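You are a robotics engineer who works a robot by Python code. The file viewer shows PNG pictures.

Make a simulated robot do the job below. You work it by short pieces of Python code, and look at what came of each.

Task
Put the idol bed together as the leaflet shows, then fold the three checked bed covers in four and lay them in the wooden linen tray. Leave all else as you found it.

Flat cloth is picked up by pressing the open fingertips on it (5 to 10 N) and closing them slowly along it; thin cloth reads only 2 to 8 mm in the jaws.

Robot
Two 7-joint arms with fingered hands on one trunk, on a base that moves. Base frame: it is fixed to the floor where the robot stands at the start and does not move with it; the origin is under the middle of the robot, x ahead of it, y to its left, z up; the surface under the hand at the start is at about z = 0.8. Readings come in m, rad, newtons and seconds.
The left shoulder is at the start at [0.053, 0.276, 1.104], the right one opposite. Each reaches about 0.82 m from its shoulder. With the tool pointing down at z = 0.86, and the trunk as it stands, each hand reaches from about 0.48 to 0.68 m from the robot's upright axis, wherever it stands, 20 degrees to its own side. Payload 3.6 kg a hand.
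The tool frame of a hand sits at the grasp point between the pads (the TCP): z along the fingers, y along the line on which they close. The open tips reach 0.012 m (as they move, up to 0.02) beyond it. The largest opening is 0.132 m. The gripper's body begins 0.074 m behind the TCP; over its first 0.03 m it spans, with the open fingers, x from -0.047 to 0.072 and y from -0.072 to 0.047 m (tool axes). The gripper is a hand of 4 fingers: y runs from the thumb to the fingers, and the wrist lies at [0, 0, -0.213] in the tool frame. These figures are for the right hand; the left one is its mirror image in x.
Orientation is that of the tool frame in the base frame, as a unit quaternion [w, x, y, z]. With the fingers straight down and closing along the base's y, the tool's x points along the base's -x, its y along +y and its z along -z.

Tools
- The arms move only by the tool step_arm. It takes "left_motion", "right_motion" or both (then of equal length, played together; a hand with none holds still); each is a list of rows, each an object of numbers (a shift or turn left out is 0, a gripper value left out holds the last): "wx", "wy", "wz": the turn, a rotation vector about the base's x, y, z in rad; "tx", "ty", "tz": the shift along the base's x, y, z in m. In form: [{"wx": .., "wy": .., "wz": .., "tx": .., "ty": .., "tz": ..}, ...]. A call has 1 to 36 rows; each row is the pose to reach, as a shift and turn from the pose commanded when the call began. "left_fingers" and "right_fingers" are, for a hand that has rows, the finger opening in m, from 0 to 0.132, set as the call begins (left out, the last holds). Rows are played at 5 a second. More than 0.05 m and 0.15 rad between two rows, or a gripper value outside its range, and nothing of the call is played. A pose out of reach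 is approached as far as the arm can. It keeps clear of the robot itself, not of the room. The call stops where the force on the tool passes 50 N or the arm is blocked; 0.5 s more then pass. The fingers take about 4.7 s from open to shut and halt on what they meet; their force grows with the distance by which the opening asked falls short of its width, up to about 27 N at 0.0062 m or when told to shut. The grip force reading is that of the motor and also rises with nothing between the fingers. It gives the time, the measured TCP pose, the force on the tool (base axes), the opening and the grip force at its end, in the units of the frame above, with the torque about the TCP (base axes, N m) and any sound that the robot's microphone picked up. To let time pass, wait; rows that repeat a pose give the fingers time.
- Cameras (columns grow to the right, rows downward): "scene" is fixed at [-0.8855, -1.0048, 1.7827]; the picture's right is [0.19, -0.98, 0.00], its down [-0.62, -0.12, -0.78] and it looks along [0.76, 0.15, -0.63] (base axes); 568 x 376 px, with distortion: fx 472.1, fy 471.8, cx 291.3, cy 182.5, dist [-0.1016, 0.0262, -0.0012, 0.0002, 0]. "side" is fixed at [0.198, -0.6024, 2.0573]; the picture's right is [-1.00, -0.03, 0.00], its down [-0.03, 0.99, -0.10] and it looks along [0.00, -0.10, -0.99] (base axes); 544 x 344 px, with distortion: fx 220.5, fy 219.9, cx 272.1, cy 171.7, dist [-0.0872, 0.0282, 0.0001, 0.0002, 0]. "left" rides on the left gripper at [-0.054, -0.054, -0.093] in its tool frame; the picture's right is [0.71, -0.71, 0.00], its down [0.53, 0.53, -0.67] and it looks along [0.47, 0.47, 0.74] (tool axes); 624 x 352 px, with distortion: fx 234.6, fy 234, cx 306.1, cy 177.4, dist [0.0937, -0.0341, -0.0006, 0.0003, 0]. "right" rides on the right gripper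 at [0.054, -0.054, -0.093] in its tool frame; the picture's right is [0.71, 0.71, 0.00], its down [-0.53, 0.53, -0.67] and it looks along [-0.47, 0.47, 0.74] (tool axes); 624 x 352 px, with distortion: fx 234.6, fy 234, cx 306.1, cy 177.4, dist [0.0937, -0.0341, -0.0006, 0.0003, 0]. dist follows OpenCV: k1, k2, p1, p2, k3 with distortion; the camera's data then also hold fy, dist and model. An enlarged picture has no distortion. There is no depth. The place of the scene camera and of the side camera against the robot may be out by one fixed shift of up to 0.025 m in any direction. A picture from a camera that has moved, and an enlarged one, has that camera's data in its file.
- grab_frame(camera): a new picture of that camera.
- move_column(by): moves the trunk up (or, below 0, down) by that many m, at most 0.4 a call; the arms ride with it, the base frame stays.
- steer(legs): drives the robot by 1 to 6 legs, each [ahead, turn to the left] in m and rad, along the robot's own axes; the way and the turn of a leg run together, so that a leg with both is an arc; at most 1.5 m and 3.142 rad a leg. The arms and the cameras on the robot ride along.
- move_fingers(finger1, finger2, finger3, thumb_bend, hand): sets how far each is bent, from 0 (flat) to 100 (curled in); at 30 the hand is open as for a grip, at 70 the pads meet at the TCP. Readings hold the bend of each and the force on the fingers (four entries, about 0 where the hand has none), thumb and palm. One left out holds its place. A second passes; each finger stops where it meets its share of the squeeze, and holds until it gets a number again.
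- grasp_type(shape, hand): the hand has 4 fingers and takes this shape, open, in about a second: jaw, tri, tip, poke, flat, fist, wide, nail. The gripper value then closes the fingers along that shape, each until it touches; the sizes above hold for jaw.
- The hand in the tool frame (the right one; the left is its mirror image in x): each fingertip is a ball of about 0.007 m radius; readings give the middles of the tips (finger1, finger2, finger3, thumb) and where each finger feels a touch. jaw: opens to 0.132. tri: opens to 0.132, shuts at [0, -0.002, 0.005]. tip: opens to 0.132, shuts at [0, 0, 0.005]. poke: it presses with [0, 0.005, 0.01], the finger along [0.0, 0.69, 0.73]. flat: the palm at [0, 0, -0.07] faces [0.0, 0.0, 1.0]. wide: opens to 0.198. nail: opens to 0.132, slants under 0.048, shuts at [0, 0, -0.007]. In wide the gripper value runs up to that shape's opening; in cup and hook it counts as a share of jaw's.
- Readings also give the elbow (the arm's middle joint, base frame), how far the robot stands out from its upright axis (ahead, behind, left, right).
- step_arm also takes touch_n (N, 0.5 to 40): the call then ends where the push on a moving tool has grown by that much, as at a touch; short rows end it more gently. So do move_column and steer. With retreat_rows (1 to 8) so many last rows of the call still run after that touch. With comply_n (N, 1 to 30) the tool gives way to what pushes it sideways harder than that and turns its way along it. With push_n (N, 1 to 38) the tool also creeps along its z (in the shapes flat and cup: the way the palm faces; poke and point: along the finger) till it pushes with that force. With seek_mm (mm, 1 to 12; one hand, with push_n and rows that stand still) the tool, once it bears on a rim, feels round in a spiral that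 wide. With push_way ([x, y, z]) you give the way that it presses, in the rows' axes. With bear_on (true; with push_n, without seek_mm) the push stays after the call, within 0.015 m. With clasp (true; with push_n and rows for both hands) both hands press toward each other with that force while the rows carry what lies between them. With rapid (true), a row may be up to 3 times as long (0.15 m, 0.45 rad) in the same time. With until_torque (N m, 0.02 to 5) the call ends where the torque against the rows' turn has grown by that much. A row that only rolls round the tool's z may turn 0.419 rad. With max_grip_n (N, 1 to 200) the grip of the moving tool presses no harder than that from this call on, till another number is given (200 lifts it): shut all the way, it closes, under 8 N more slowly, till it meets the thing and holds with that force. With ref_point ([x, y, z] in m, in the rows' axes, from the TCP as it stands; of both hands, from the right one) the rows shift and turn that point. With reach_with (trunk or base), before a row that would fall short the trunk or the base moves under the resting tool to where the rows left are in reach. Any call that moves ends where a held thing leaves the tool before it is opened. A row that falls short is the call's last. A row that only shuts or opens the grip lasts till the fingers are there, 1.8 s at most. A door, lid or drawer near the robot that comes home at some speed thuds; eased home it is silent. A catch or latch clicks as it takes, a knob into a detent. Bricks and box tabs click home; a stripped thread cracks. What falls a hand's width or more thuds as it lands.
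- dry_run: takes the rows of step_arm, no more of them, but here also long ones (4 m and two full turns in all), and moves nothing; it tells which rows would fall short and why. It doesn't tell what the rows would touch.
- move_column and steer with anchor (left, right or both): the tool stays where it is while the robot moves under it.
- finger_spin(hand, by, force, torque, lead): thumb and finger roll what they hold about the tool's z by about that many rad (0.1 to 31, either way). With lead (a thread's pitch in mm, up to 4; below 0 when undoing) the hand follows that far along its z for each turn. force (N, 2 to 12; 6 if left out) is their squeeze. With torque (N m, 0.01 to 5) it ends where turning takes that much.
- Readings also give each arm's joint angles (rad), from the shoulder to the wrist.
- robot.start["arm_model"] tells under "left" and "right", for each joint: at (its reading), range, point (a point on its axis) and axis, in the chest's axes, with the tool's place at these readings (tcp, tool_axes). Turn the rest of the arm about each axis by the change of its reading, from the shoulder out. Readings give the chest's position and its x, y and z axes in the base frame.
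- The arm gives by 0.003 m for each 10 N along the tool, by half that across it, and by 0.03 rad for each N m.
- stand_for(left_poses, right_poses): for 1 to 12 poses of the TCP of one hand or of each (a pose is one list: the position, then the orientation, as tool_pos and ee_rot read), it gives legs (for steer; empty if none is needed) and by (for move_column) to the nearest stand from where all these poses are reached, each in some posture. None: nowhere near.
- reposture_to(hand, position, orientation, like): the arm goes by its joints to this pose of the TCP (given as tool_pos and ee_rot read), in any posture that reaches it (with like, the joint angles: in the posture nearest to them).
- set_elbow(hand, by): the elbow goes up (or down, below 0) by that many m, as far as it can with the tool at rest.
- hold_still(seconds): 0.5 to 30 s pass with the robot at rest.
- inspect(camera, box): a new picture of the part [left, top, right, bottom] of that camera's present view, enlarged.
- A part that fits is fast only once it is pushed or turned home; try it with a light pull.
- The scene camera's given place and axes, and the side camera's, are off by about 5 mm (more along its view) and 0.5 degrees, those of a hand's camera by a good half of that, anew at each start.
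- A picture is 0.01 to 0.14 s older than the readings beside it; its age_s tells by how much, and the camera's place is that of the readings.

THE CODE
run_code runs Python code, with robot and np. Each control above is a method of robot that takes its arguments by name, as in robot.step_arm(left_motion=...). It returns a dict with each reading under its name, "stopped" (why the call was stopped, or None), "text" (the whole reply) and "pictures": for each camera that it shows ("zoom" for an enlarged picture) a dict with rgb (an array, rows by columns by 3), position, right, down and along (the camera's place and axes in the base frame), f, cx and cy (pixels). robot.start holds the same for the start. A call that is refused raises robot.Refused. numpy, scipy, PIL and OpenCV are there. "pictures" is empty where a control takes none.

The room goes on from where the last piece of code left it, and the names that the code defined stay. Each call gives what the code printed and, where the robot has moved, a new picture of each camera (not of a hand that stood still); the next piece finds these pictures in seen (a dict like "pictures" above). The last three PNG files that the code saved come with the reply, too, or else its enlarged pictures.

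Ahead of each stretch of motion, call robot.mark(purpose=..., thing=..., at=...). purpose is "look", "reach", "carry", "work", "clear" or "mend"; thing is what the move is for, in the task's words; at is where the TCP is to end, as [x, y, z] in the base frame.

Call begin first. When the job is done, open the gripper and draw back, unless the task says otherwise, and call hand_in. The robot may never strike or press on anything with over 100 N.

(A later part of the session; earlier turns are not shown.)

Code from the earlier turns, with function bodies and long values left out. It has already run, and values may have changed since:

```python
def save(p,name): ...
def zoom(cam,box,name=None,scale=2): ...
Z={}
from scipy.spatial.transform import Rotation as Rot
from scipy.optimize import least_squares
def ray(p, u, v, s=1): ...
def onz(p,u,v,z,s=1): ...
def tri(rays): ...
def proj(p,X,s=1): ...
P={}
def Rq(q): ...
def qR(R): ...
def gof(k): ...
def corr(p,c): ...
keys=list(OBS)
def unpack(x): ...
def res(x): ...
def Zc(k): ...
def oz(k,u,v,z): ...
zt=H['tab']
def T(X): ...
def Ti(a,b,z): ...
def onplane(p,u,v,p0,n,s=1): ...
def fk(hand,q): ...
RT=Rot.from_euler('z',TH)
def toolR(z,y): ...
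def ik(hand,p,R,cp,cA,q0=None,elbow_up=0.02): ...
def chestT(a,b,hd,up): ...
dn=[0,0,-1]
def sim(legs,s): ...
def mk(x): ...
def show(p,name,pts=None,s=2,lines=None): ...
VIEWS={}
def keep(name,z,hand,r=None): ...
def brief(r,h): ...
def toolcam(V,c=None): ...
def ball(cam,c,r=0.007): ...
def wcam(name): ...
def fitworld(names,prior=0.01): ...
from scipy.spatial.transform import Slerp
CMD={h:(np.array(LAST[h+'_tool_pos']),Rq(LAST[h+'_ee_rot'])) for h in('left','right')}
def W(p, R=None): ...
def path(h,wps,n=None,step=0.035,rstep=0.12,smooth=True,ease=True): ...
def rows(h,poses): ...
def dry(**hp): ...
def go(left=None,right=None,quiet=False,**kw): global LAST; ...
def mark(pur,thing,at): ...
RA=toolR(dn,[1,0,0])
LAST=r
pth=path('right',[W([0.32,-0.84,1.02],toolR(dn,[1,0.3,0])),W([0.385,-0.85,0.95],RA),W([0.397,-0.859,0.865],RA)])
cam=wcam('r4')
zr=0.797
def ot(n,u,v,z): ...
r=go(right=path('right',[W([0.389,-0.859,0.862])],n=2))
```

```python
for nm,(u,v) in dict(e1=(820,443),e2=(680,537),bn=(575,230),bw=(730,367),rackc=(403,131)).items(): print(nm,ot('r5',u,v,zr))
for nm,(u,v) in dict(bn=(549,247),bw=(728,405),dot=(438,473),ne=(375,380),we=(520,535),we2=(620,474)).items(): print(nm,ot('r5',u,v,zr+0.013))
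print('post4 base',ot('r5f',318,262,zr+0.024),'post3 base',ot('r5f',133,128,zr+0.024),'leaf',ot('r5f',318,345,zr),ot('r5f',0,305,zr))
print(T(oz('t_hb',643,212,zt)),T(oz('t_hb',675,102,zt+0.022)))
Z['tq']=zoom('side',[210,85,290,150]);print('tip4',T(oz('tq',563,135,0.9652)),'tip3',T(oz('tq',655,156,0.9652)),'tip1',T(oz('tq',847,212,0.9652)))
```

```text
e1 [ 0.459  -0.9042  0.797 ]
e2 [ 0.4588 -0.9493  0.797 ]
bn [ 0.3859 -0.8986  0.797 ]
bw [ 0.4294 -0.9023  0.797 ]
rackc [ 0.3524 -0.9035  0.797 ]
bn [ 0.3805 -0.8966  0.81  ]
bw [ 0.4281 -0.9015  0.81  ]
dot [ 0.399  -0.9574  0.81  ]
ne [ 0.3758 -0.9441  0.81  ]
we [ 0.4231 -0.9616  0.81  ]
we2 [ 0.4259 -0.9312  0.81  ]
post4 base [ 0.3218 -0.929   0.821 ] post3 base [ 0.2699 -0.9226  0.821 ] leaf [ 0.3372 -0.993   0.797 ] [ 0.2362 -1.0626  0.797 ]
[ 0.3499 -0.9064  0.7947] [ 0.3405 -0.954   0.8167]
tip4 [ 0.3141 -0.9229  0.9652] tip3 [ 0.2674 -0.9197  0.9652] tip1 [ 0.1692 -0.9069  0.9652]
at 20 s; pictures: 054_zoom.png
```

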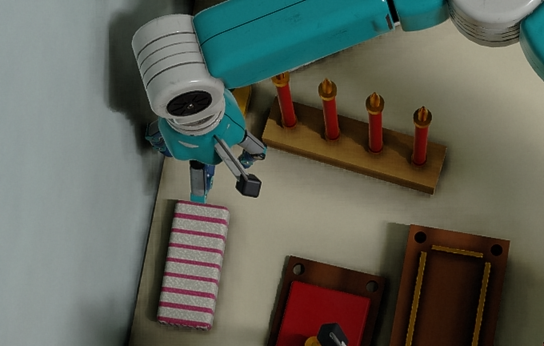

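```python
tc=toolcam(VIEWS['r5'])
for w in(0.007,0.008,0.009):
    print(w,'thumb j2',onplane(tc,285,205,np.array([w+0.001,0,0]),np.array([1,0,0]),2),'j3',onplane(tc,511,166,np.array([w,0,0]),np.array([1,0,0]),2),'f2 j3',onplane(tc,1075,595,np.array([w,0,0]),np.array([1,0,0]),2),'f1 j3',onplane(tc,986,224,np.array([0,-w,0]),np.array([0,1,0]),2),'f3 j3',onplane(tc,484,594,np.array([0,-w,0]),np.array([0,1,0]),2))
tc=toolcam(VIEWS['r5f']);print('f1 j2',onplane(tc,886,254,np.array([0,-0.009,0]),np.array([0,1,0]),2))
tc=toolcam(VIEWS['rf_b']);print('open f1 j2',onplane(tc,773,270,np.array([0,-0.009,0]),np.array([0,1,0]),2),'j3',onplane(tc,763,115,np.array([0,-0.008,0]),np.array([0,1,0]),2))
print('rack corner r4',ot('r4',340,218,zr),'top',[ot('r4',322,256,zr+h) for h in(0.02,0.022,0.024)])
print('rack height',[T(oz('s_post',473,642,zt+h)) for h in(0.02,0.022,0.024)],T(oz('s_post',469,686,zt)))
print('hb thick',[ot('r5',728,405,zr+h) for h in(0.011,0.012,0.013,0.014)],ot('r5',730,367,zr))
```

```text
0.007 thumb j2 [ 0.008  -0.0512 -0.0341] j3 [ 0.007  -0.0363 -0.0098] f2 j3 [ 0.007   0.058  -0.0092] f1 j3 [ 0.037  -0.007  -0.0205] f3 j3 [-0.0349 -0.007  -0.0208]
0.008 thumb j2 [ 0.009  -0.0513 -0.0354] j3 [ 0.008  -0.0367 -0.0115] f2 j3 [ 0.008   0.0557 -0.011 ] f1 j3 [ 0.0374 -0.008  -0.022 ] f3 j3 [-0.0331 -0.008  -0.0223]
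0.009 thumb j2 [ 0.01   -0.0514 -0.0366] j3 [ 0.009  -0.0372 -0.0132] f2 j3 [ 0.009   0.0534 -0.0127] f1 j3 [ 0.0378 -0.009  -0.0235] f3 j3 [-0.0312 -0.009  -0.0238]
f1 j2 [ 0.0582 -0.009  -0.0398]
open f1 j2 [ 0.0578 -0.009  -0.0392] j3 [ 0.0674 -0.008  -0.0128]
rack corner r4 [ 0.3498 -0.903   0.797 ] top [array([ 0.3501, -0.9008,  0.817 ]), array([ 0.3499, -0.8994,  0.819 ]), array([ 0.3497, -0.898 ,  0.821 ])]
rack height [array([ 0.1498, -0.8782,  0.8147]), array([ 0.1476, -0.8784,  0.8167]), array([ 0.1454, -0.8787,  0.8187])] [ 0.149  -0.8792  0.7947]
hb thick [array([ 0.4294, -0.9028,  0.808 ]), array([ 0.4288, -0.9021,  0.809 ]), array([ 0.4281, -0.9015,  0.81  ]), array([ 0.4275, -0.9008,  0.811 ])] [ 0.4294 -0.9023  0.797 ]
at 20 s; pictures: none, as the robot has not moved
```

```python
bu=np.array([-0.1,-0.995,0]);bw=np.array([0.995,-0.1,0]);tl=np.radians(15)
zt_=bu*np.sin(tl)+np.array([0,0,-np.cos(tl)]);RH=toolR(zt_,bw)
tipc=np.array([0.4055,-0.900,0.797+0.0075])+0.018*bu-0.0148*bw
pg=tipc-0.005*zt_;print(pg)
mark('reach','headboard of the idol bed',Ti(*pg))
r=robot.move_fingers(finger2=42,thumb_bend=61,hand='right');LAST=r
r=go(right=path('right',[W(pg+[0,0.008,0.035],RH),W(pg+[0,0,0.014],RH)],step=0.02,rstep=0.08),max_grip_n=12)
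keep('r6',zoom('right',[190,70,400,250]),'right');cam=toolcam(VIEWS['r6']);show(cam,'l1.png',LAST['right_fingertips'])
```

```text
[ 0.3891 -0.9151  0.8093]
t 22.5 stopped None right T [ 0.3882 -0.9149  0.8242] F [-0.2, 0.5, 0.0] Tq [-0.07, -0.03, 0.01] open 0.0229 grip 0.1 fingers bend [76.0, 42.0, 76.0, 62.0] ff [0.1, 0.0, 0.0, 0.1, 0.0, 0.0] 
 tips [[0.0194, 0.0007, -0.0268], [0.0002, 0.0516, 0.0048], [-0.0188, -0.0002, -0.0271], [-0.0011, -0.0157, 0.0008]] 
 q [1.494, 0.897, -1.613, 1.07, 1.576, -1.426, 0.585] elbow [ 0.1298 -0.9527  1.107 ]
 err [-0.0009  0.0002  0.0009] 0.0053
["right joints allow a turn about the tool's z of: [2.443, -3.491]"]
at 23 s; pictures: scene, right, side, l1.png
```

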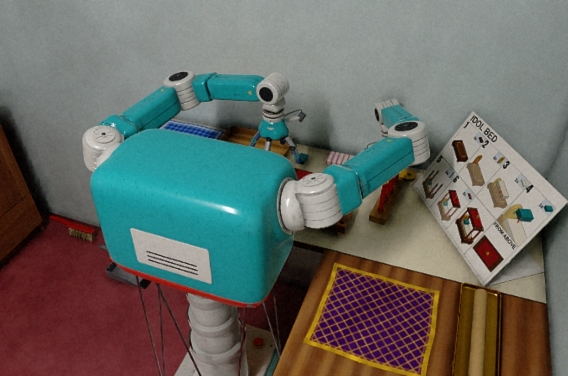

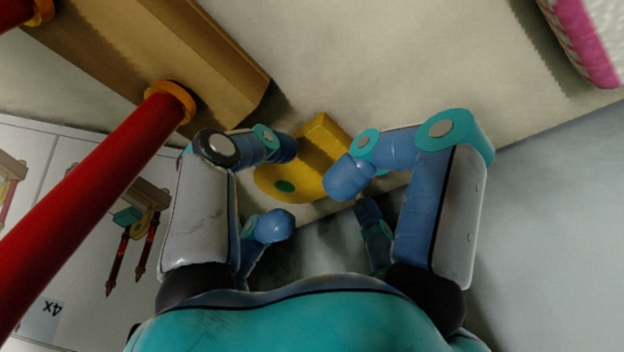

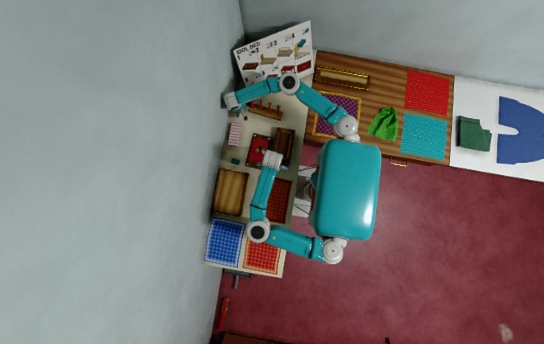

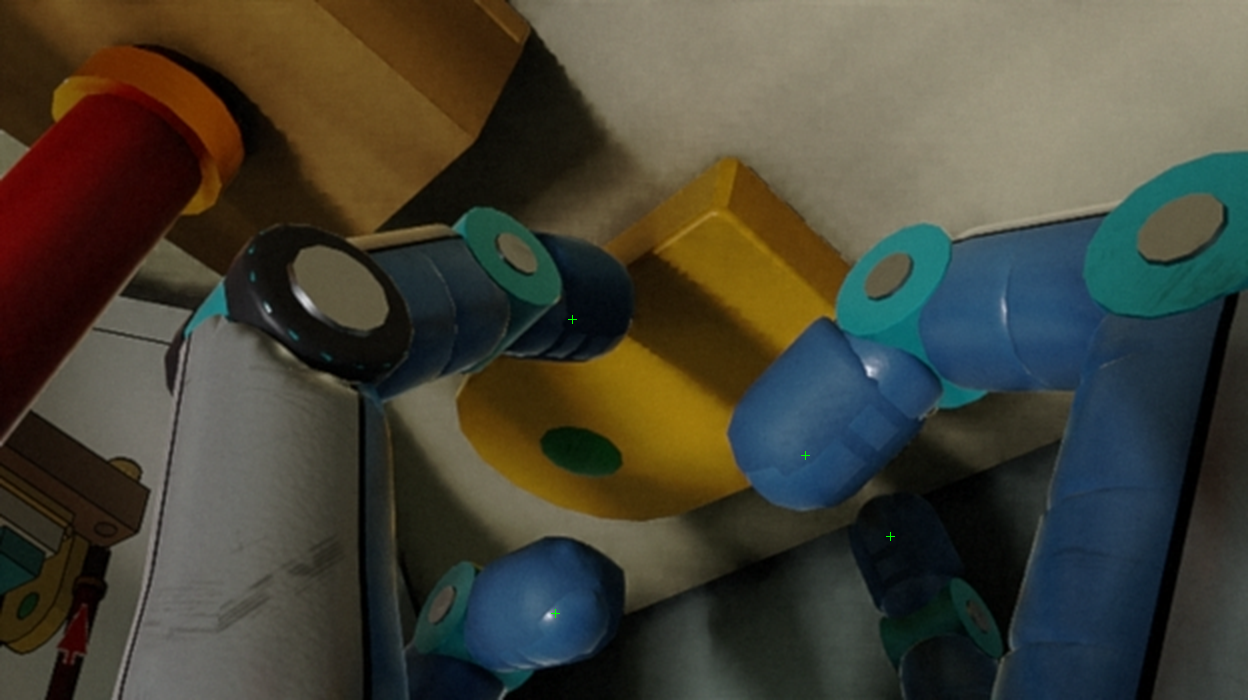

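```python
for nm,(u,v) in dict(bn=(731,155),rackc=(531,30),e=(1060,440),e2=(627,613)).items(): print(nm,ot('r6',u,v,zr))
for nm,(u,v) in dict(bn=(719,209),dot=(581,450),ne=(650,257),be=(835,305)).items(): print(nm,[ot('r6',u,v,zr+h) for h in(0.011,0.013)])
r=robot.move_fingers(thumb_bend=57,hand='right');LAST=r;brief(r,'right')
def tipsT(h,r=None):
    r=r or LAST;return np.array([T(np.array(r[h+'_tool_pos'])+Rq(r[h+'_ee_rot']).apply(t)) for t in r[h+'_fingertips']])
print(tipsT('right'))
```

```text
bn [ 0.3803 -0.8988  0.797 ]
rackc [ 0.3504 -0.9031  0.797 ]
e [ 0.4586 -0.9014  0.797 ]
e2 [ 0.4579 -1.0287  0.797 ]
bn [array([ 0.3805, -0.8989,  0.808 ]), array([ 0.3796, -0.8975,  0.81  ])]
dot [array([ 0.3997, -0.9599,  0.808 ]), array([ 0.3984, -0.9571,  0.81  ])]
ne [array([ 0.3794, -0.9124,  0.808 ]), array([ 0.3786, -0.9106,  0.81  ])]
be [array([ 0.4027, -0.8997,  0.808 ]), array([ 0.4013, -0.8982,  0.81  ])]
t 23.4 stopped None right T [ 0.3881 -0.9148  0.8242] F [-0.3, 0.4, 0.1] Tq [-0.06, -0.05, 0.02] open 0.0268 grip 0.0 fingers bend [76.0, 42.0, 76.0, 57.0] ff [0.1, 0.1, 0.0, 0.0, 0.0, 0.0] 
 tips [[0.0194, 0.0007, -0.0268], [0.0002, 0.0516, 0.0048], [-0.0188, -0.0002, -0.0271], [-0.0003, -0.0241, 0.002]] 
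 q [1.494, 0.899, -1.611, 1.072, 1.576, -1.426, 0.585] elbow [ 0.1298 -0.9527  1.107 ]
[[ 0.3914 -0.8893  0.845 ]
 [ 0.4394 -0.9208  0.8193]
 [ 0.387  -0.9259  0.8553]
 [ 0.3641 -0.9133  0.8224]]
at 23 s; pictures: scene, right, side
```

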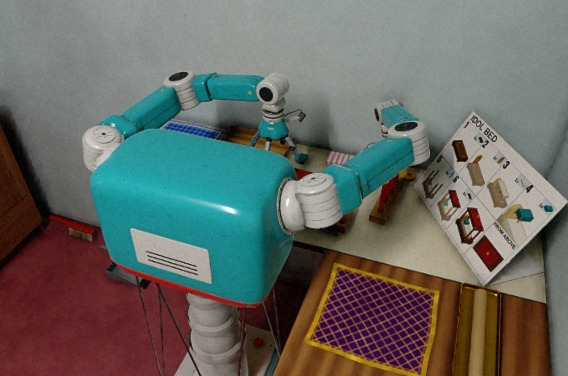

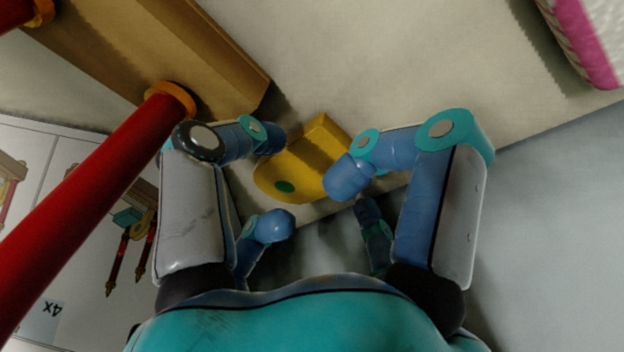

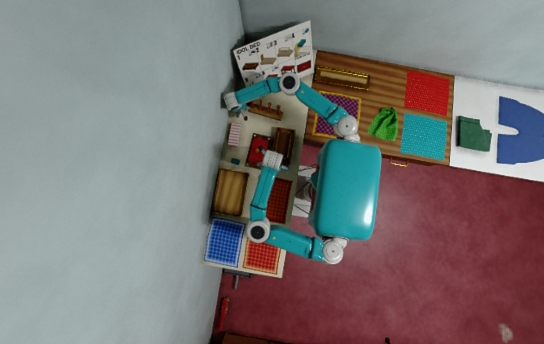

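```python
Rl_=Rot.from_rotvec(np.radians(2.0)*np.array([0.1,0.995,0])*-1)
print(Rl_.apply([1,0,0]))
RH2=Rl_*RH
p=T(CMD['right'][0]);p1=p+[0.0042,0,-0.008];p2=p+[0.0042,0,-0.019]
r=go(right=path('right',[W(p1,RH2),W(p2,RH2)],n=6,ease=False),touch_n=2)
print(tipsT('right'))
keep('r7',zoom('right',[190,70,400,250]),'right');cam=toolcam(VIEWS['r7']);show(cam,'l1.png',LAST['right_fingertips'])
```

```text
[0.9994 0.0001 0.0347]
t 25.1 stopped stopped in row 6 (right hand): the force on the tool changed by as much as was asked; the commanded pose now lies on the row's line, as far along as the tool got right T [ 0.3921 -0.9151  0.8133] F [-0.3, 0.5, 1.7] Tq [-0.05, 0.05, 0.0] open 0.0351 grip 3.5 fingers bend [76.0, 42.0, 76.0, 56.0] ff [0.0, 2.0, 0.0, 0.0, 3.3, 0.0] 
 tips [[0.0194, 0.0007, -0.0268], [0.0005, 0.0521, 0.0054], [-0.0188, -0.0002, -0.0271], [-0.0005, -0.0319, 0.0056]] 
 q [1.475, 0.895, -1.609, 1.08, 1.545, -1.382, 0.616] elbow [ 0.1287 -0.9538  1.1012]
 err [-0.0012  0.      0.009 ] 0.0042
["right joints allow a turn about the tool's z of: [2.269, -3.491]", "stopped in row 6 (right hand): the force on the tool changed by as much as was asked; the commanded pose now lies on the row's line, as far along as the tool got"]
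[[ 0.3947 -0.8895  0.8341]
 [ 0.444  -0.9213  0.8096]
 [ 0.3898 -0.926   0.8444]
 [ 0.3604 -0.9138  0.807 ]]
at 25 s; pictures: scene, right, side, l1.png
```

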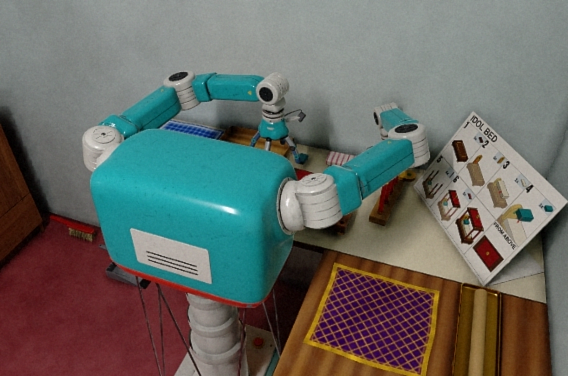

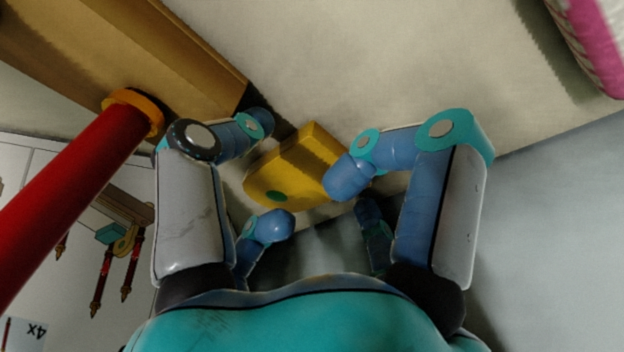

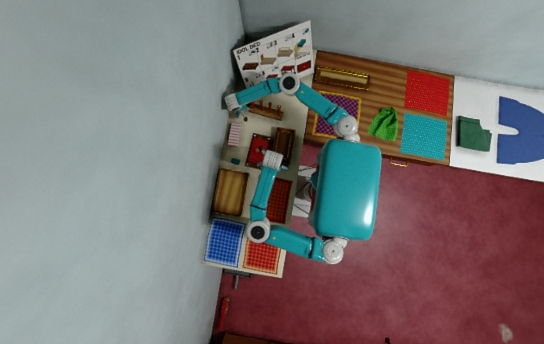

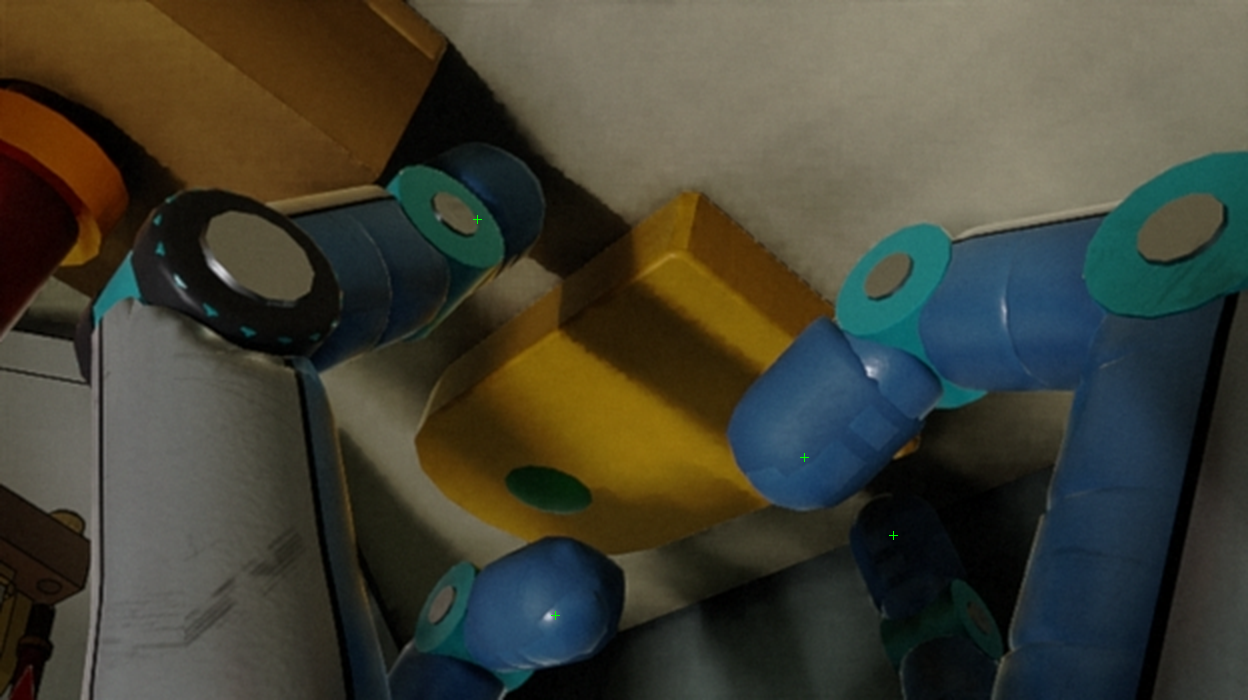

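```python
def tr(*obs,s=2):
    x,e=tri([ray(wcam(n),u,v,s) for n,u,v in obs]);return T(x),round(e,5)
print('dot',tr(('r5',438,473),('r6',581,450),('r7',548,488)))
print('top corner',tr(('r5',549,247),('r6',719,209),('r7',679,252)))
print('bot corner',tr(('r6',731,155),('r7',693,191)))
for z in (0.797,0.799,0.801): print(z,ot('r6',731,155,z),ot('r7',693,191,z),'rack',ot('r4',340,218,z),ot('r6',531,30,z),ot('r7',447,42,z))
for z in (0.808,0.810,0.812): print(z,ot('r5',549,247,z),ot('r6',719,209,z),ot('r7',679,252,z))
```

```text
dot (array([ 0.3995, -0.9594,  0.8083]), np.float64(0.00033))
top corner (array([ 0.3802, -0.8977,  0.8092]), np.float64(0.00079))
bot corner (array([ 0.38  , -0.898 ,  0.7982]), np.float64(9e-05))
0.797 [ 0.3803 -0.8988  0.797 ] [ 0.3806 -0.8989  0.797 ] rack [ 0.3498 -0.903   0.797 ] [ 0.3504 -0.9031  0.797 ] [ 0.3471 -0.9024  0.797 ]
0.799 [ 0.3796 -0.8975  0.799 ] [ 0.3797 -0.8974  0.799 ] rack [ 0.3497 -0.9018  0.799 ] [ 0.3502 -0.9017  0.799 ] [ 0.347  -0.9008  0.799 ]
0.801 [ 0.3788 -0.8962  0.801 ] [ 0.3789 -0.8959  0.801 ] rack [ 0.3495 -0.9005  0.801 ] [ 0.35   -0.9003  0.801 ] [ 0.3469 -0.8992  0.801 ]
0.808 [ 0.3812 -0.8979  0.808 ] [ 0.3805 -0.8989  0.808 ] [ 0.3805 -0.899   0.808 ]
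0.81 [ 0.3805 -0.8966  0.81  ] [ 0.3796 -0.8975  0.81  ] [ 0.3796 -0.8972  0.81  ]
0.812 [ 0.3798 -0.8953  0.812 ] [ 0.3788 -0.896   0.812 ] [ 0.3786 -0.8955  0.812 ]
at 25 s; pictures: none, as the robot has not moved
```

```python
r=robot.move_fingers(thumb_bend=60,hand='right');LAST=r;brief(r,'right');print(tipsT('right'))
RH3=Rot.from_rotvec(np.radians(0.7)*np.array([0.1,0.995,0])*-1)*RH
p=T(LAST['right_tool_pos'])
r=go(right=path('right',[W([0.3895,-0.9151,0.8115],RH3),W([0.3895,-0.9151,0.808],RH3)],n=4,ease=False),touch_n=2)
print(tipsT('right'))
```

```text
t 26.2 stopped None right T [ 0.3924 -0.9153  0.8127] F [-0.2, 0.5, -0.2] Tq [-0.07, -0.02, 0.0] open 0.0286 grip 0.2 fingers bend [76.0, 43.0, 76.0, 61.0] ff [0.0, 0.1, 0.0, 0.0, 0.0, 0.0] 
 tips [[0.0194, 0.0007, -0.0268], [-0.0001, 0.0511, 0.0055], [-0.0188, -0.0002, -0.0271], [0.0006, -0.0231, 0.0055]] 
 q [1.473, 0.895, -1.611, 1.082, 1.543, -1.381, 0.618] elbow [ 0.1287 -0.9538  1.1012]
[[ 0.395  -0.8896  0.8335]
 [ 0.4433 -0.9219  0.8091]
 [ 0.3901 -0.9261  0.8438]
 [ 0.3696 -0.9138  0.8065]]
t 27.7 stopped stopped in row 4 (right hand): the force on the tool changed by as much as was asked; the commanded pose now lies on the row's line, as far along as the tool got right T [ 0.3898 -0.915   0.8119] F [-0.3, 0.3, -0.3] Tq [-0.05, -0.04, 0.02] open 0.0284 grip 0.0 fingers bend [76.0, 42.0, 76.0, 61.0] ff [0.1, 0.0, 0.0, 0.1, 0.0, 0.1] 
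 tips [[0.0194, 0.0007, -0.0268], [-0.0002, 0.0529, 0.0054], [-0.0188, -0.0002, -0.0271], [0.0001, -0.0222, 0.005]] 
 q [1.47, 0.89, -1.606, 1.068, 1.555, -1.398, 0.602] elbow [ 0.1297 -0.9527  1.1001]
 err [0.0003 0.0001 0.0039] 0.0031
["right joints allow a turn about the tool's z of: [2.269, -3.491]", "stopped in row 4 (right hand): the force on the tool changed by as much as was asked; the commanded pose now lies on the row's line, as far along as the tool got"]
[[ 0.3928 -0.8895  0.8327]
 [ 0.4423 -0.922   0.8074]
 [ 0.3881 -0.926   0.843 ]
 [ 0.3676 -0.914   0.8068]]
at 28 s; pictures: scene, right, side
```

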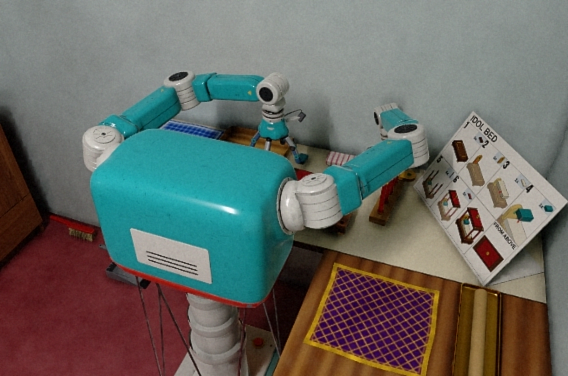

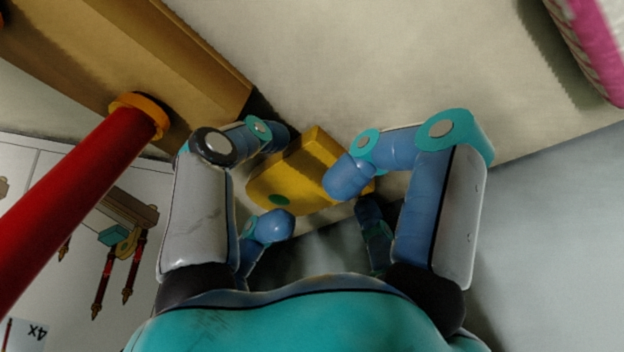

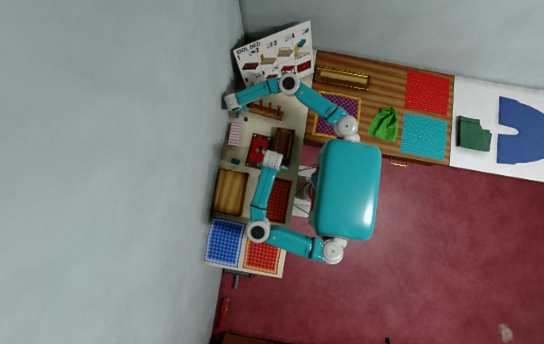

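```python
r=robot.move_fingers(finger2=56,thumb_bend=69,hand='right');LAST=r;brief(r,'right');print(tipsT('right'));print(r['text'][-600:])
keep('r8',zoom('right',[190,70,400,250]),'right');cam=toolcam(VIEWS['r8']);show(cam,'l1.png',LAST['right_fingertips'])
```

```text
t 28.9 stopped None right T [ 0.3899 -0.9151  0.8122] F [-0.5, 0.4, 0.2] Tq [-0.07, -0.07, 0.01] open 0.022 grip 7.3 fingers bend [76.0, 43.0, 76.0, 70.0] ff [0.2, 7.2, 0.0, 0.0, 7.6, 0.0] 
 tips [[0.0194, 0.0007, -0.0268], [0.0001, 0.0508, 0.0055], [-0.0188, -0.0002, -0.0271], [0.0001, -0.008, 0.0035]] 
 q [1.471, 0.89, -1.606, 1.07, 1.555, -1.398, 0.604] elbow [ 0.1297 -0.9527  1.1001]
[[ 0.393  -0.8896  0.833 ]
 [ 0.4403 -0.9217  0.8076]
 [ 0.3881 -0.9261  0.8432]
 [ 0.3819 -0.9151  0.8087]]
, 7.2, 0.0, 0.0, 7.6, 0.0]
right_fingertips: [[0.0194, 0.0007, -0.0268], [0.0001, 0.0508, 0.0055], [-0.0188, -0.0002, -0.0271], [0.0001, -0.008, 0.0035]]
right_touch: [-, [-0.0004, 0.0469, 0.0048], -, [-0.0001, -0.0032, 0.0032]]
right_joint angles: [1.471, 0.89, -1.606, 1.07, 1.555, -1.398, 0.604]
right_elbow: [0.1379, -1.1061, 1.1001]
trunk travel left (down, up): [-0.36, 0.316]
robot x, y, heading: [-0.1303, -0.6369, -0.133]
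stands out: [0.66, 0.26, 0.35, 0.5]
chest position: [-0.1161, -0.6391, 1.0824]
chest axes: [[0.9893, -0.1341, -0.0582], [0.1344, 0.9909, 0.0], [0.0576, -0.0078, 0.9983]]
at 29 s; pictures: scene, right, side, l1.png
```

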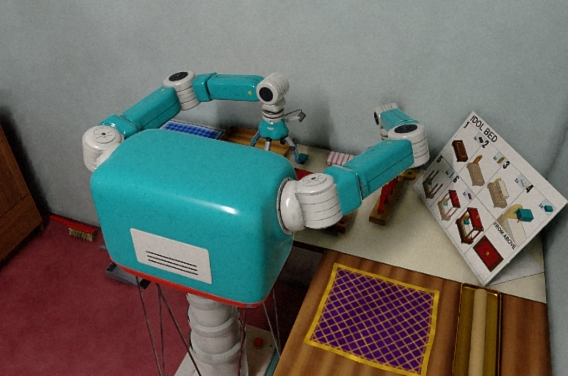

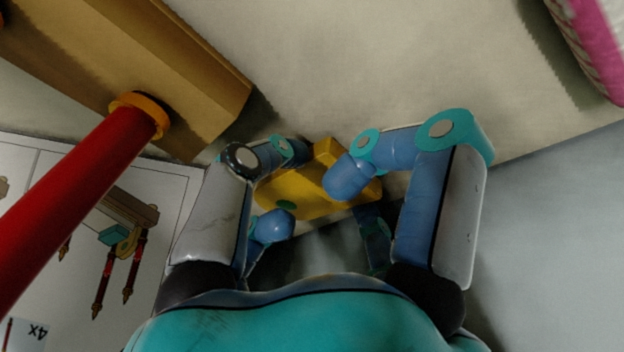

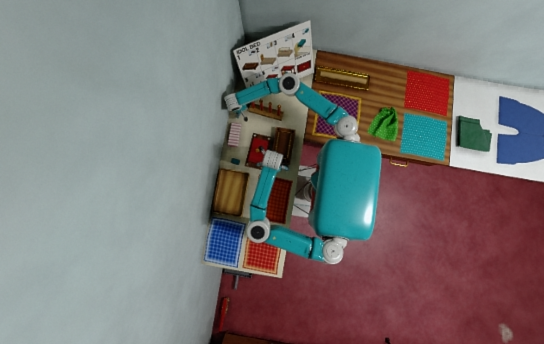

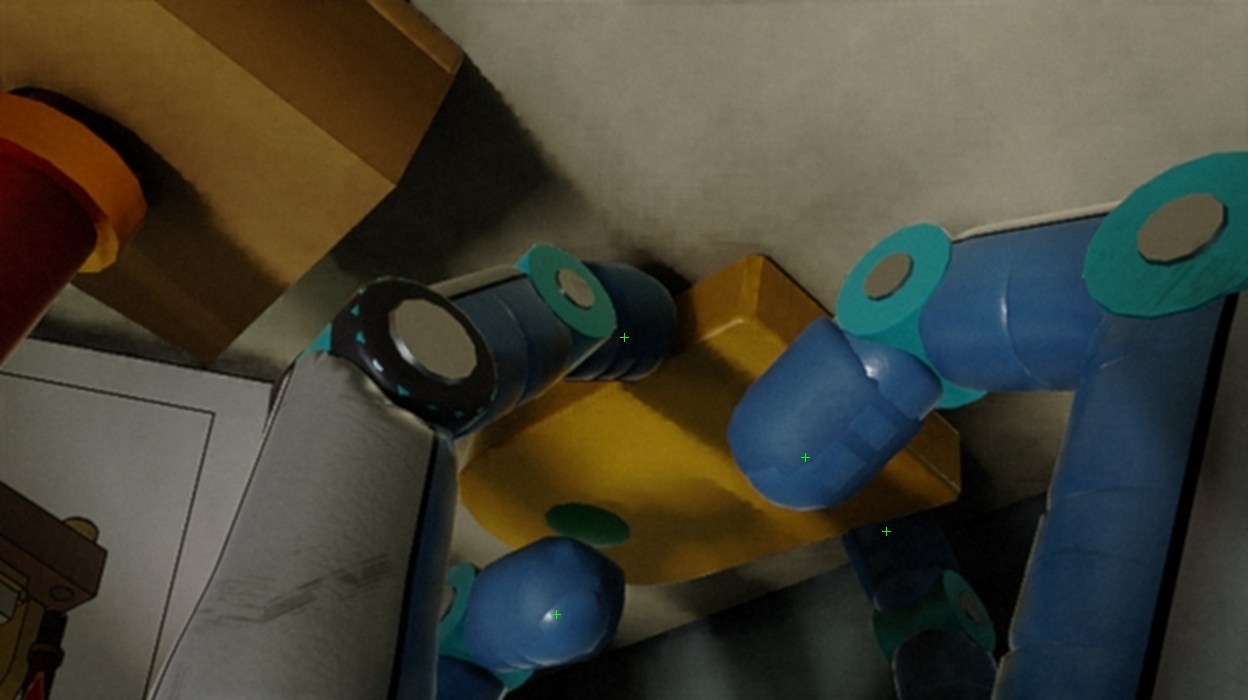

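```python
mark('carry','headboard of the idol bed',Ti(0.36,-0.81,0.90))
r=go(right=path('right',[W([0.388,-0.912,0.825]),W([0.385,-0.87,0.86]),W([0.36,-0.81,0.90])],step=0.018))
keep('r9',zoom('right',[190,70,400,250]),'right');cam=toolcam(VIEWS['r9']);show(cam,'l1.png',LAST['right_fingertips']);print(r['right_touch'] if 'right_touch' in r else None)
```

```text
t 31.2 stopped None right T [ 0.3596 -0.8098  0.8998] F [-0.3, 0.1, -0.4] Tq [-0.01, -0.05, 0.01] open 0.0218 grip 7.6 fingers bend [76.0, 42.0, 76.0, 70.0] ff [0.0, 7.6, 0.1, 0.0, 7.8, 0.0] 
 tips [[0.0194, 0.0007, -0.0268], [-0.0001, 0.0521, 0.006], [-0.0188, -0.0002, -0.0271], [-0.0001, -0.006, 0.0036]] 
 q [1.646, 0.867, -1.555, 1.325, 1.62, -1.587, 0.88] elbow [ 0.1356 -0.9306  1.1519]
 err [-0.0004  0.0002 -0.0002] 0.0031
["right joints allow a turn about the tool's z of: [2.094, -3.84]"]
[None, [-0.0002, 0.0477, 0.0045], None, [-0.0006, -0.0019, 0.0041]]
at 31 s; pictures: scene, right, side, l1.png
```

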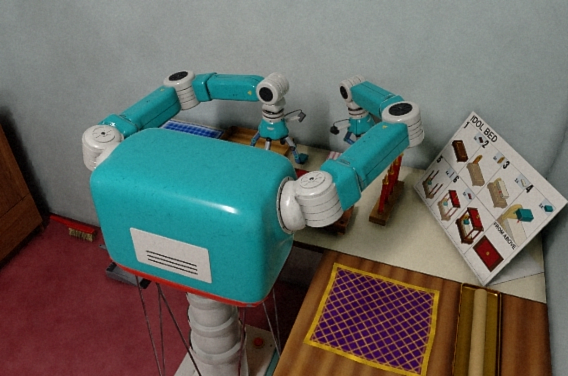

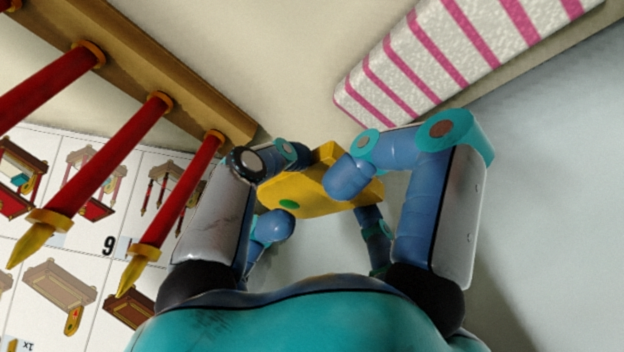

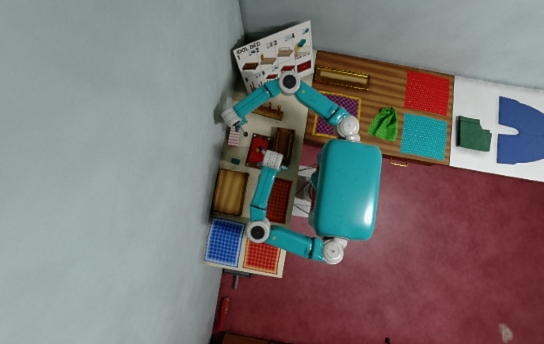

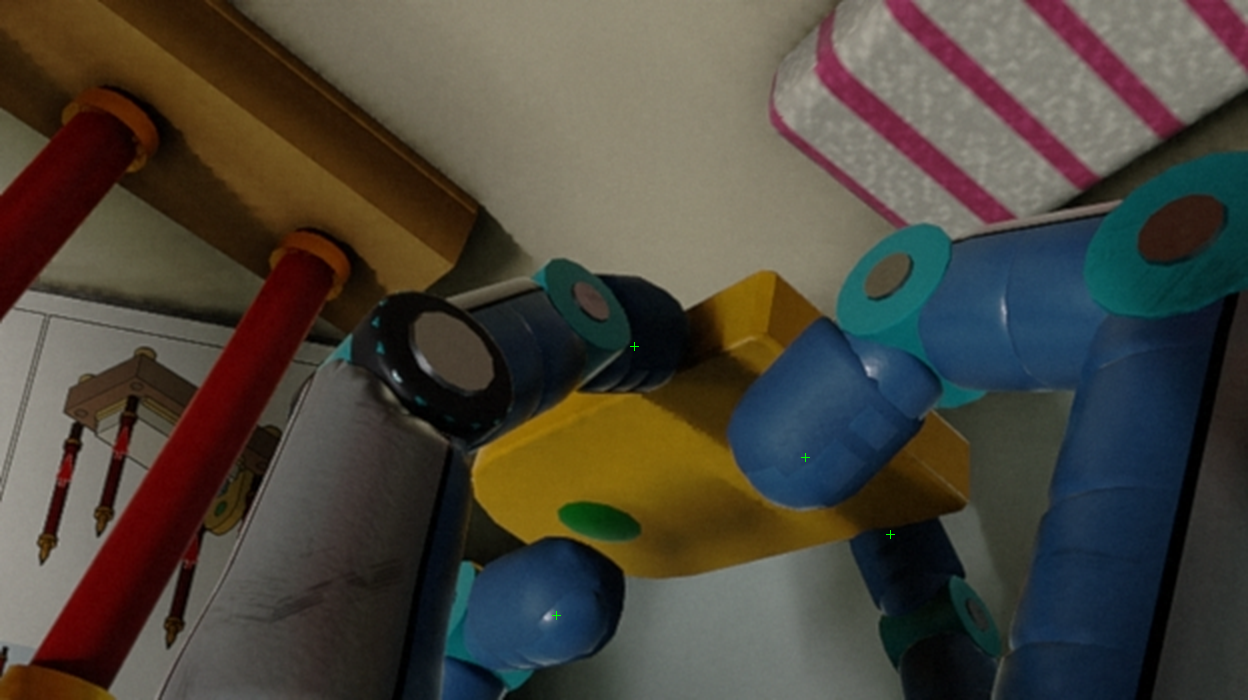

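```python
HBW,HBT,HBL,HBD=0.048,0.011,0.080,0.059
def fitpose(obs,p0,R0,sp=0.01,sr=0.3):
    # obs: (camera, model point, u, v)
    def f(x):
        R=Rot.from_rotvec(x[3:])*R0
        return np.r_[x[:3]/sp,x[3:]/sr,np.concatenate([(proj(c,p0+x[:3]+R.apply(m),2)[0]-[u,v])/2 for c,m,u,v in obs])]
    s=least_squares(f,np.zeros(6),x_scale=0.003);return p0+s.x[:3],Rot.from_rotvec(s.x[3:])*R0,s.fun[6:]*2
c15,s15=np.cos(tl),np.sin(tl)
RB0=Rot.from_matrix(np.c_[[0,-1,0],[-c15,0,s15],[-s15,0,-c15]])
tc=toolcam(VIEWS['r9']);w2,t2=HBW/2,HBT/2
pB,RB,e=fitpose([(tc,[w2,0,-t2],771,269),(tc,[w2,0,t2],761,334),(tc,[-w2,0,t2],968,503),(tc,[-w2,0,-t2],969,443),(tc,[0,HBD,t2],599,520)],np.array([0.018,0.023,0.003]),RB0)
print(pB,np.degrees((RB*RB0.inv()).as_rotvec()),e)
print('tips in board',[RB.inv().apply(np.array(t)-pB) for t in LAST['right_fingertips']])
def chest():
    return T(LAST['chest position']),RT.inv().as_matrix()@np.array(LAST['chest axes']).T
def track(h,poses,q0=None):
    cp,cA=chest();q=np.array(LAST[h+'_joint angles'] if q0 is None else q0);out=[]
    for p,R in poses:
        q,e,er,el=ik(h,p,R,cp,cA,q);out.append((q,e,er,el))
    return out
def lerp(a,b,n): 
    sl=Slerp([0,1],Rot.concatenate([a[1],b[1]]));return [(a[0]+(b[0]-a[0])*u,sl(u)) for u in np.arange(1,n+1)/n]
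def cur(h): return T(CMD[h][0]),RT.inv()*CMD[h][1]
RLB=toolR([0,-1,0],[-1,0,0]);pLB=np.array([0,0.057,0])
def hand_over(c,psi,tilt):
    f=np.array([np.cos(psi),np.sin(psi),0]);Y=np.array([0,0,np.cos(tilt)])+f*np.sin(tilt);Zb=-f*np.cos(tilt)+np.array([0,0,np.sin(tilt)])
    Rb=Rot.from_matrix(np.c_[np.cross(Y,Zb),Y,Zb]);c=np.array(c)
    Rr=Rb*RB.inv();return (c-Rr.apply(pB),Rr),(c+Rb.apply(pLB),Rb*RLB)
for c,psi,tilt in [([0.27,-0.62,0.97],45,35),([0.27,-0.62,0.97],60,45),([0.27,-0.6,0.97],75,45),([0.27,-0.6,0.97],45,50),([0.29,-0.62,0.97],30,35)]:
    pr_,pl_=hand_over(c,np.radians(psi),np.radians(tilt))
    a=track('right',lerp(cur('right'),pr_,6));b=track('left',lerp(cur('left'),pl_,4))
    print(c,psi,tilt,'rot',np.degrees((pr_[1]*cur('right')[1].inv()).magnitude()));print('  R',np.round(a[-1][0],2),round(max(x[1] for x in a),3),round(max(x[2] for x in a),2),np.round(a[-1][3],2),'wrist',pr_[0]-0.213*pr_[1].apply([0,0,1]));print('  L',np.round(b[-1][0],2),round(max(x[1] for x in b),3),round(max(x[2] for x in b),2),np.round(b[-1][3],2),'wrist',pl_[0]-0.213*pl_[1].apply([0,0,1]))
```

```text
[0.0174 0.0243 0.0041] [3.3735 2.5885 0.4044] [-0.0284 -0.4456  0.0527  0.2031  0.4709  0.7913 -0.7907 -0.5341  0.3019 -0.0142]
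tips in board [array([ 0.0254, -0.0106,  0.0275]), array([-0.028 ,  0.0166,  0.005 ]), array([0.0261, 0.0257, 0.0393]), array([0.0302, 0.0173, 0.0041])]
[0.27, -0.62, 0.97] 45 35 rot 147.9675920787378
  R [ 1.56  1.29 -1.67  2.28 -0.15 -0.43  0.27] 0.0 0.0 [ 0.05 -1.04  1.16] wrist [ 0.1546 -0.7877  1.0512]
  L [ 1.74  0.11 -0.86  0.53 -1.27  1.8   0.09] 0.0 0.0 [ 0.15 -0.35  1.13] wrist [ 0.3795 -0.5105  1.1912]
[0.27, -0.62, 0.97] 60 45 rot 159.91598889547524
  R [ 1.87  1.24 -1.94  2.07  0.43  0.04 -0.23] 0.0 0.0 [ 0.06 -1.01  1.21] wrist [ 0.2105 -0.797   1.0848]
  L [ 1.5   0.31 -0.78  0.98 -1.23  1.58  0.46] 0.0 0.0 [ 0.16 -0.26  1.08] wrist [ 0.3655 -0.4547  1.1609]
[0.27, -0.6, 0.97] 75 45 rot 173.61966544728884
  R [ 1.94  1.09 -2.05  1.86  0.4   0.39 -0.27] 0.0 0.0 [ 0.09 -0.97  1.23] wrist [ 0.2583 -0.7864  1.0848]
  L [ 1.37  0.48 -0.76  1.37 -1.33  1.4   0.84] 0.0 0.0 [ 0.16 -0.2   1.05] wrist [ 0.3194 -0.4156  1.1609]
[0.27, -0.6, 0.97] 45 50 rot 145.518977213385
  R [ 1.82  1.18 -1.76  2.2   0.65 -0.43 -0.26] 0.0 0.0 [ 0.08 -1.    1.21] wrist [ 0.1743 -0.748   1.1003]
  L [ 1.68  0.11 -0.79  0.34 -1.15  1.88 -0.07] 0.0 0.0 [ 0.15 -0.34  1.11] wrist [ 0.4163 -0.4537  1.1436]
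[0.29, -0.62, 0.97] 30 35 rot 135.07116236348213
  R [ 1.71  1.18 -1.82  2.34 -0.06 -0.83  0.37] 0.0 0.0 [ 0.08 -1.    1.18] wrist [ 0.1351 -0.7521  1.0512]
  L [ 1.87  0.   -1.14  0.19 -1.04  1.85 -0.33] 0.023 0.11 [ 0.13 -0.39  1.15] wrist [ 0.4241 -0.5426  1.1912]
at 31 s; pictures: none, as the robot has not moved
```

```python
def handsph(h,p,R,spare='poke',r2=0.04,rt=0.04):
    sx=1 if h=='right' else -1
    S=[([0,0,-0.095],0.049),([0,0,-0.15],0.04),([0,0,-0.213],0.06),([0.054*sx+0.005*sx,-0.059,-0.1],0.02)]
    def fin(d,kind,r):
        d=np.array(d,float)
        if kind=='poke': J=[(0.034,-0.074),(0.058,-0.04),(0.038,-0.022),(0.018,-0.027)]
        elif kind=='tip': J=[(0.034,-0.074),(0.062,-0.046),(0.081,-0.027),(0.096,-0.012)]
        else: J=[(0.034,-0.074),(np.interp(r,[0.007,0.03,0.05,0.073],[0.04,0.051,0.057,0.057]),-0.038),(np.interp(r,[0.007,0.03,0.05,0.073],[0.02,0.037,0.053,0.066]),-0.013),(r,0.005)]
        for a,b in zip(J[:-1],J[1:]):
            for u in(0.33,0.67,1): S.append((d*(a[0]+u*(b[0]-a[0]))+[0,0,a[1]+u*(b[1]-a[1])],0.009))
    fin([0,1,0],'g',r2);fin([0,-1,0],'g',rt);fin([1,0,0],spare,r2);fin([-1,0,0],spare,r2)
    return p+R.apply(np.array([s[0] for s in S],float)),np.array([s[1] for s in S])
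def gap(A,B): return (np.linalg.norm(A[0][:,None]-B[0][None],axis=2)-A[1][:,None]-B[1][None]).min()
def postsph(xy,z0=0.82,z1=0.967): return np.array([[x,y,z] for x,y in xy for z in np.linspace(z0,z1-0.008,15)]),np.full(15*len(xy),0.0105)
RACK=[(0.169,-0.906),(0.218,-0.912),(0.268,-0.919),(0.317,-0.926)]
def wristlerp(a,b,n,ease=True):
    u=np.arange(1,n+1)/n
    if ease: u=u-0.3*np.sin(2*np.pi*u)/(2*np.pi)
    sl=Slerp([0,1],Rot.concatenate([a[1],b[1]]));wa=a[0]+a[1].apply([0,0,-0.15]);wb=b[0]+b[1].apply([0,0,-0.15])
    return [(wa+(wb-wa)*x+sl(x).apply([0,0,0.15]),sl(x)) for x in u]
HC=([0.26,-0.61,0.96],np.radians(52),np.radians(45))
pr_,pl_=hand_over(*HC);plpre=(pl_[0]-0.05*pl_[1].apply([0,0,1]),pl_[1])
N=26;pa=wristlerp(cur('right'),pr_,N);pb=wristlerp(cur('left'),plpre,18);pb=pb+[pb[-1]]*(N-18)
for i in list(range(0,N,3))+[N-1]:
    A=handsph('right',*pa[i],'poke',0.052,0.007);B=handsph('left',*pb[i],'tip',0.04,0.04)
    Bd=(np.array([pa[i][0]+pa[i][1].apply(pB+RB.apply([x,y,0])) for x in(-.018,0,.018) for y in(0.005,0.03,0.055,0.072)]),np.full(12,0.007))
    print(i,pa[i][0],'hands',round(gap(A,B),3),'board-left',round(gap(Bd,B),3),'posts',round(gap(A,postsph(RACK)),3),'wall',round(0.458-(A[0][:,0]+A[1]).max(),3),round(0.455-(B[0][:,0]+B[1]).max(),3),'low',round((A[0][:,2]-A[1]).min(),3),round((B[0][:,2]-B[1]).min(),3))
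print('final gap',gap(handsph('right',*pr_,'poke',0.052,0.007),handsph('left',*pl_,'tip',0.04,0.04)))
WP=lambda L:[W(p,R) for p,R in L]
dry(right=WP(pa),left=WP(pb));
```

```text
0 [ 0.3625 -0.8103  0.9005] hands 0.105 board-left 0.248 posts 0.063 wall 0.031 0.198 low 0.886 0.955
3 [ 0.3708 -0.8081  0.9033] hands 0.08 board-left 0.252 posts 0.073 wall 0.027 0.182 low 0.889 0.958
6 [ 0.3801 -0.7991  0.9094] hands 0.081 board-left 0.246 posts 0.091 wall 0.022 0.146 low 0.894 0.96
9 [ 0.3874 -0.779   0.9201] hands 0.094 board-left 0.219 posts 0.108 wall 0.025 0.098 low 0.905 0.958
12 [ 0.3863 -0.7469  0.9348] hands 0.09 board-left 0.162 posts 0.114 wall 0.042 0.05 low 0.92 0.96
15 [ 0.3723 -0.7086  0.9502] hands 0.074 board-left 0.106 posts 0.111 wall 0.067 0.014 low 0.925 0.964
18 [ 0.3478 -0.673   0.9626] hands 0.057 board-left 0.056 posts 0.115 wall 0.094 -0.004 low 0.929 0.967
21 [ 0.3197 -0.6457  0.9709] hands 0.058 board-left 0.011 posts 0.108 wall 0.122 -0.004 low 0.932 0.967
24 [ 0.292  -0.626   0.9757] hands 0.05 board-left 0.015 posts 0.104 wall 0.146 -0.004 low 0.934 0.967
25 [ 0.2827 -0.6205  0.9768] hands 0.053 board-left 0.021 posts 0.103 wall 0.152 -0.004 low 0.935 0.967
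final gap 0.017633608608941566
every row is in reach
left fingertips at the last pose, as now bent (base frame): [[0.403, -0.698, 0.982], [0.315, -0.682, 1.034], [0.329, -0.77, 1.085], [0.416, -0.787, 1.034]]
right fingertips at the last pose, as now bent (base frame): [[0.313, -0.822, 0.972], [0.301, -0.759, 0.975], [0.326, -0.81, 1.006], [0.342, -0.8, 0.975]]
at 31 s; pictures: scene, side
```

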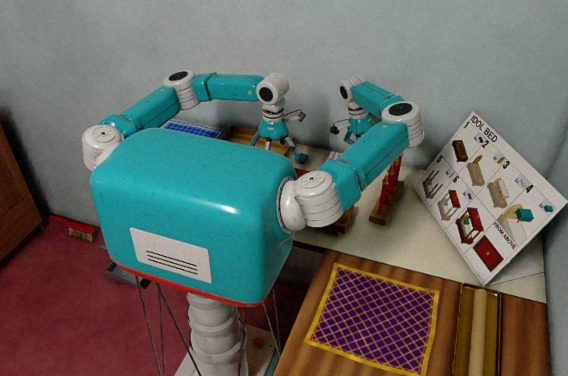

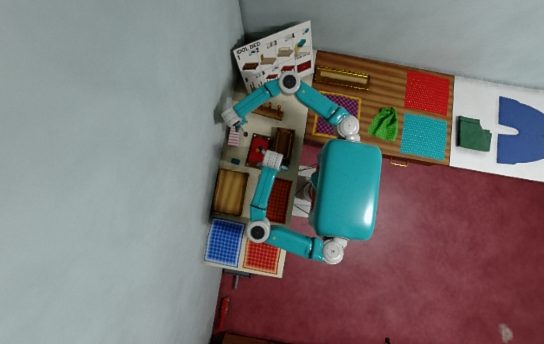

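```python
HC=([0.222,-0.615,0.96],np.radians(56),np.radians(43))
pr_,pl_=hand_over(*HC);plpre=(pl_[0]-0.055*pl_[1].apply([0,0,1]),pl_[1])
N=26;pa=wristlerp(cur('right'),pr_,N);pa=[(p+np.array([-0.02,0,0])*np.sin(np.pi*(i+1)/N),R) for i,(p,R) in enumerate(pa)]
pb=wristlerp(cur('left'),plpre,20);pb=pb+[pb[-1]]*(N-20)
M_=[]
for i in range(N):
    A=handsph('right',*pa[i],'poke',0.052,0.007);B=handsph('left',*pb[i],'tip',0.04,0.04)
    Bd=(np.array([pa[i][0]+pa[i][1].apply(pB+RB.apply([x,y,0])) for x in(-.018,0,.018) for y in(0.005,0.03,0.055,0.072)]),np.full(12,0.007))
    M_.append([gap(A,B),gap(Bd,B),gap(A,postsph(RACK)),0.458-(A[0][:,0]+A[1]).max(),0.455-(B[0][:,0]+B[1]).max()])
print(np.min(M_,0))
d=dry(right=WP(pa),left=WP(pb))
if np.min(M_)>0.012 and 'every row is in reach' in d['text']:
    mark('carry','headboard of the idol bed',Ti(*pr_[0]))
    LAST=robot.grasp_type(shape='tip',hand='left')
    r=go(right=WP(pa),left=WP(pb),left_fingers=0.064)
    keep('l3',zoom('left',[170,0,450,220]),'left');cam=toolcam(VIEWS['l3']);show(cam,'l1.png',LAST['left_fingertips'])
    keep('r10',zoom('right',[190,70,400,250]),'right');cam=toolcam(VIEWS['r10']);show(cam,'l2.png',LAST['right_fingertips'])
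```

```text
[0.055  0.0156 0.0609 0.0337 0.0491]
every row is in reach
left fingertips at the last pose, as now bent (base frame): [[0.36, -0.69, 0.99], [0.27, -0.681, 1.04], [0.289, -0.77, 1.09], [0.379, -0.779, 1.04]]
right fingertips at the last pose, as now bent (base frame): [[0.277, -0.822, 0.971], [0.261, -0.76, 0.975], [0.288, -0.81, 1.006], [0.305, -0.798, 0.975]]
t 38.2 stopped None left T [ 0.2637 -0.5514  1.0433] F [-0.4, -0.6, -0.9] Tq [0.01, 0.02, -0.01] open 0.0634 grip 0.0 tip bend [6.0, 51.0, 6.0, 51.0] ff [0.1, 0.1, 0.0, 0.0, 0.0, 0.1] 
 tips [[-0.0941, 0.0005, -0.008], [0.0009, 0.038, 0.0057], [0.0932, 0.0, -0.0081], [-0.0001, -0.0381, 0.0044]] 
 q [1.541, 0.443, -0.822, 1.155, -1.103, 1.621, 0.518] elbow [ 0.1644 -0.2278  1.1   ]
 err [-0.001   0.0003  0.0014] 0.0052
t 38.2 stopped None right T [ 0.2448 -0.624   0.9764] F [-1.9, -2.0, 1.1] Tq [-0.03, -0.02, -0.04] open 0.0216 grip 7.9 fingers bend [76.0, 42.0, 76.0, 70.0] ff [0.1, 7.8, 0.0, 0.1, 7.8, 0.0] 
 tips [[0.0194, 0.0007, -0.0268], [-0.0001, 0.0521, 0.006], [-0.0188, -0.0002, -0.0271], [-0.0001, -0.006, 0.0036]] 
 q [1.627, 1.333, -1.682, 2.32, 0.356, -0.241, -0.223] elbow [ 0.044  -1.0405  1.173 ]
 err [-0.0003  0.0004 -0.0006] 0.0057
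["left joints allow a turn about the tool's z of: [3.491, -3.316]", "right joints allow a turn about the tool's z of: [4.887, -4.363]"]
at 38 s; pictures: scene, right, left, side, l1.png, l2.png
```

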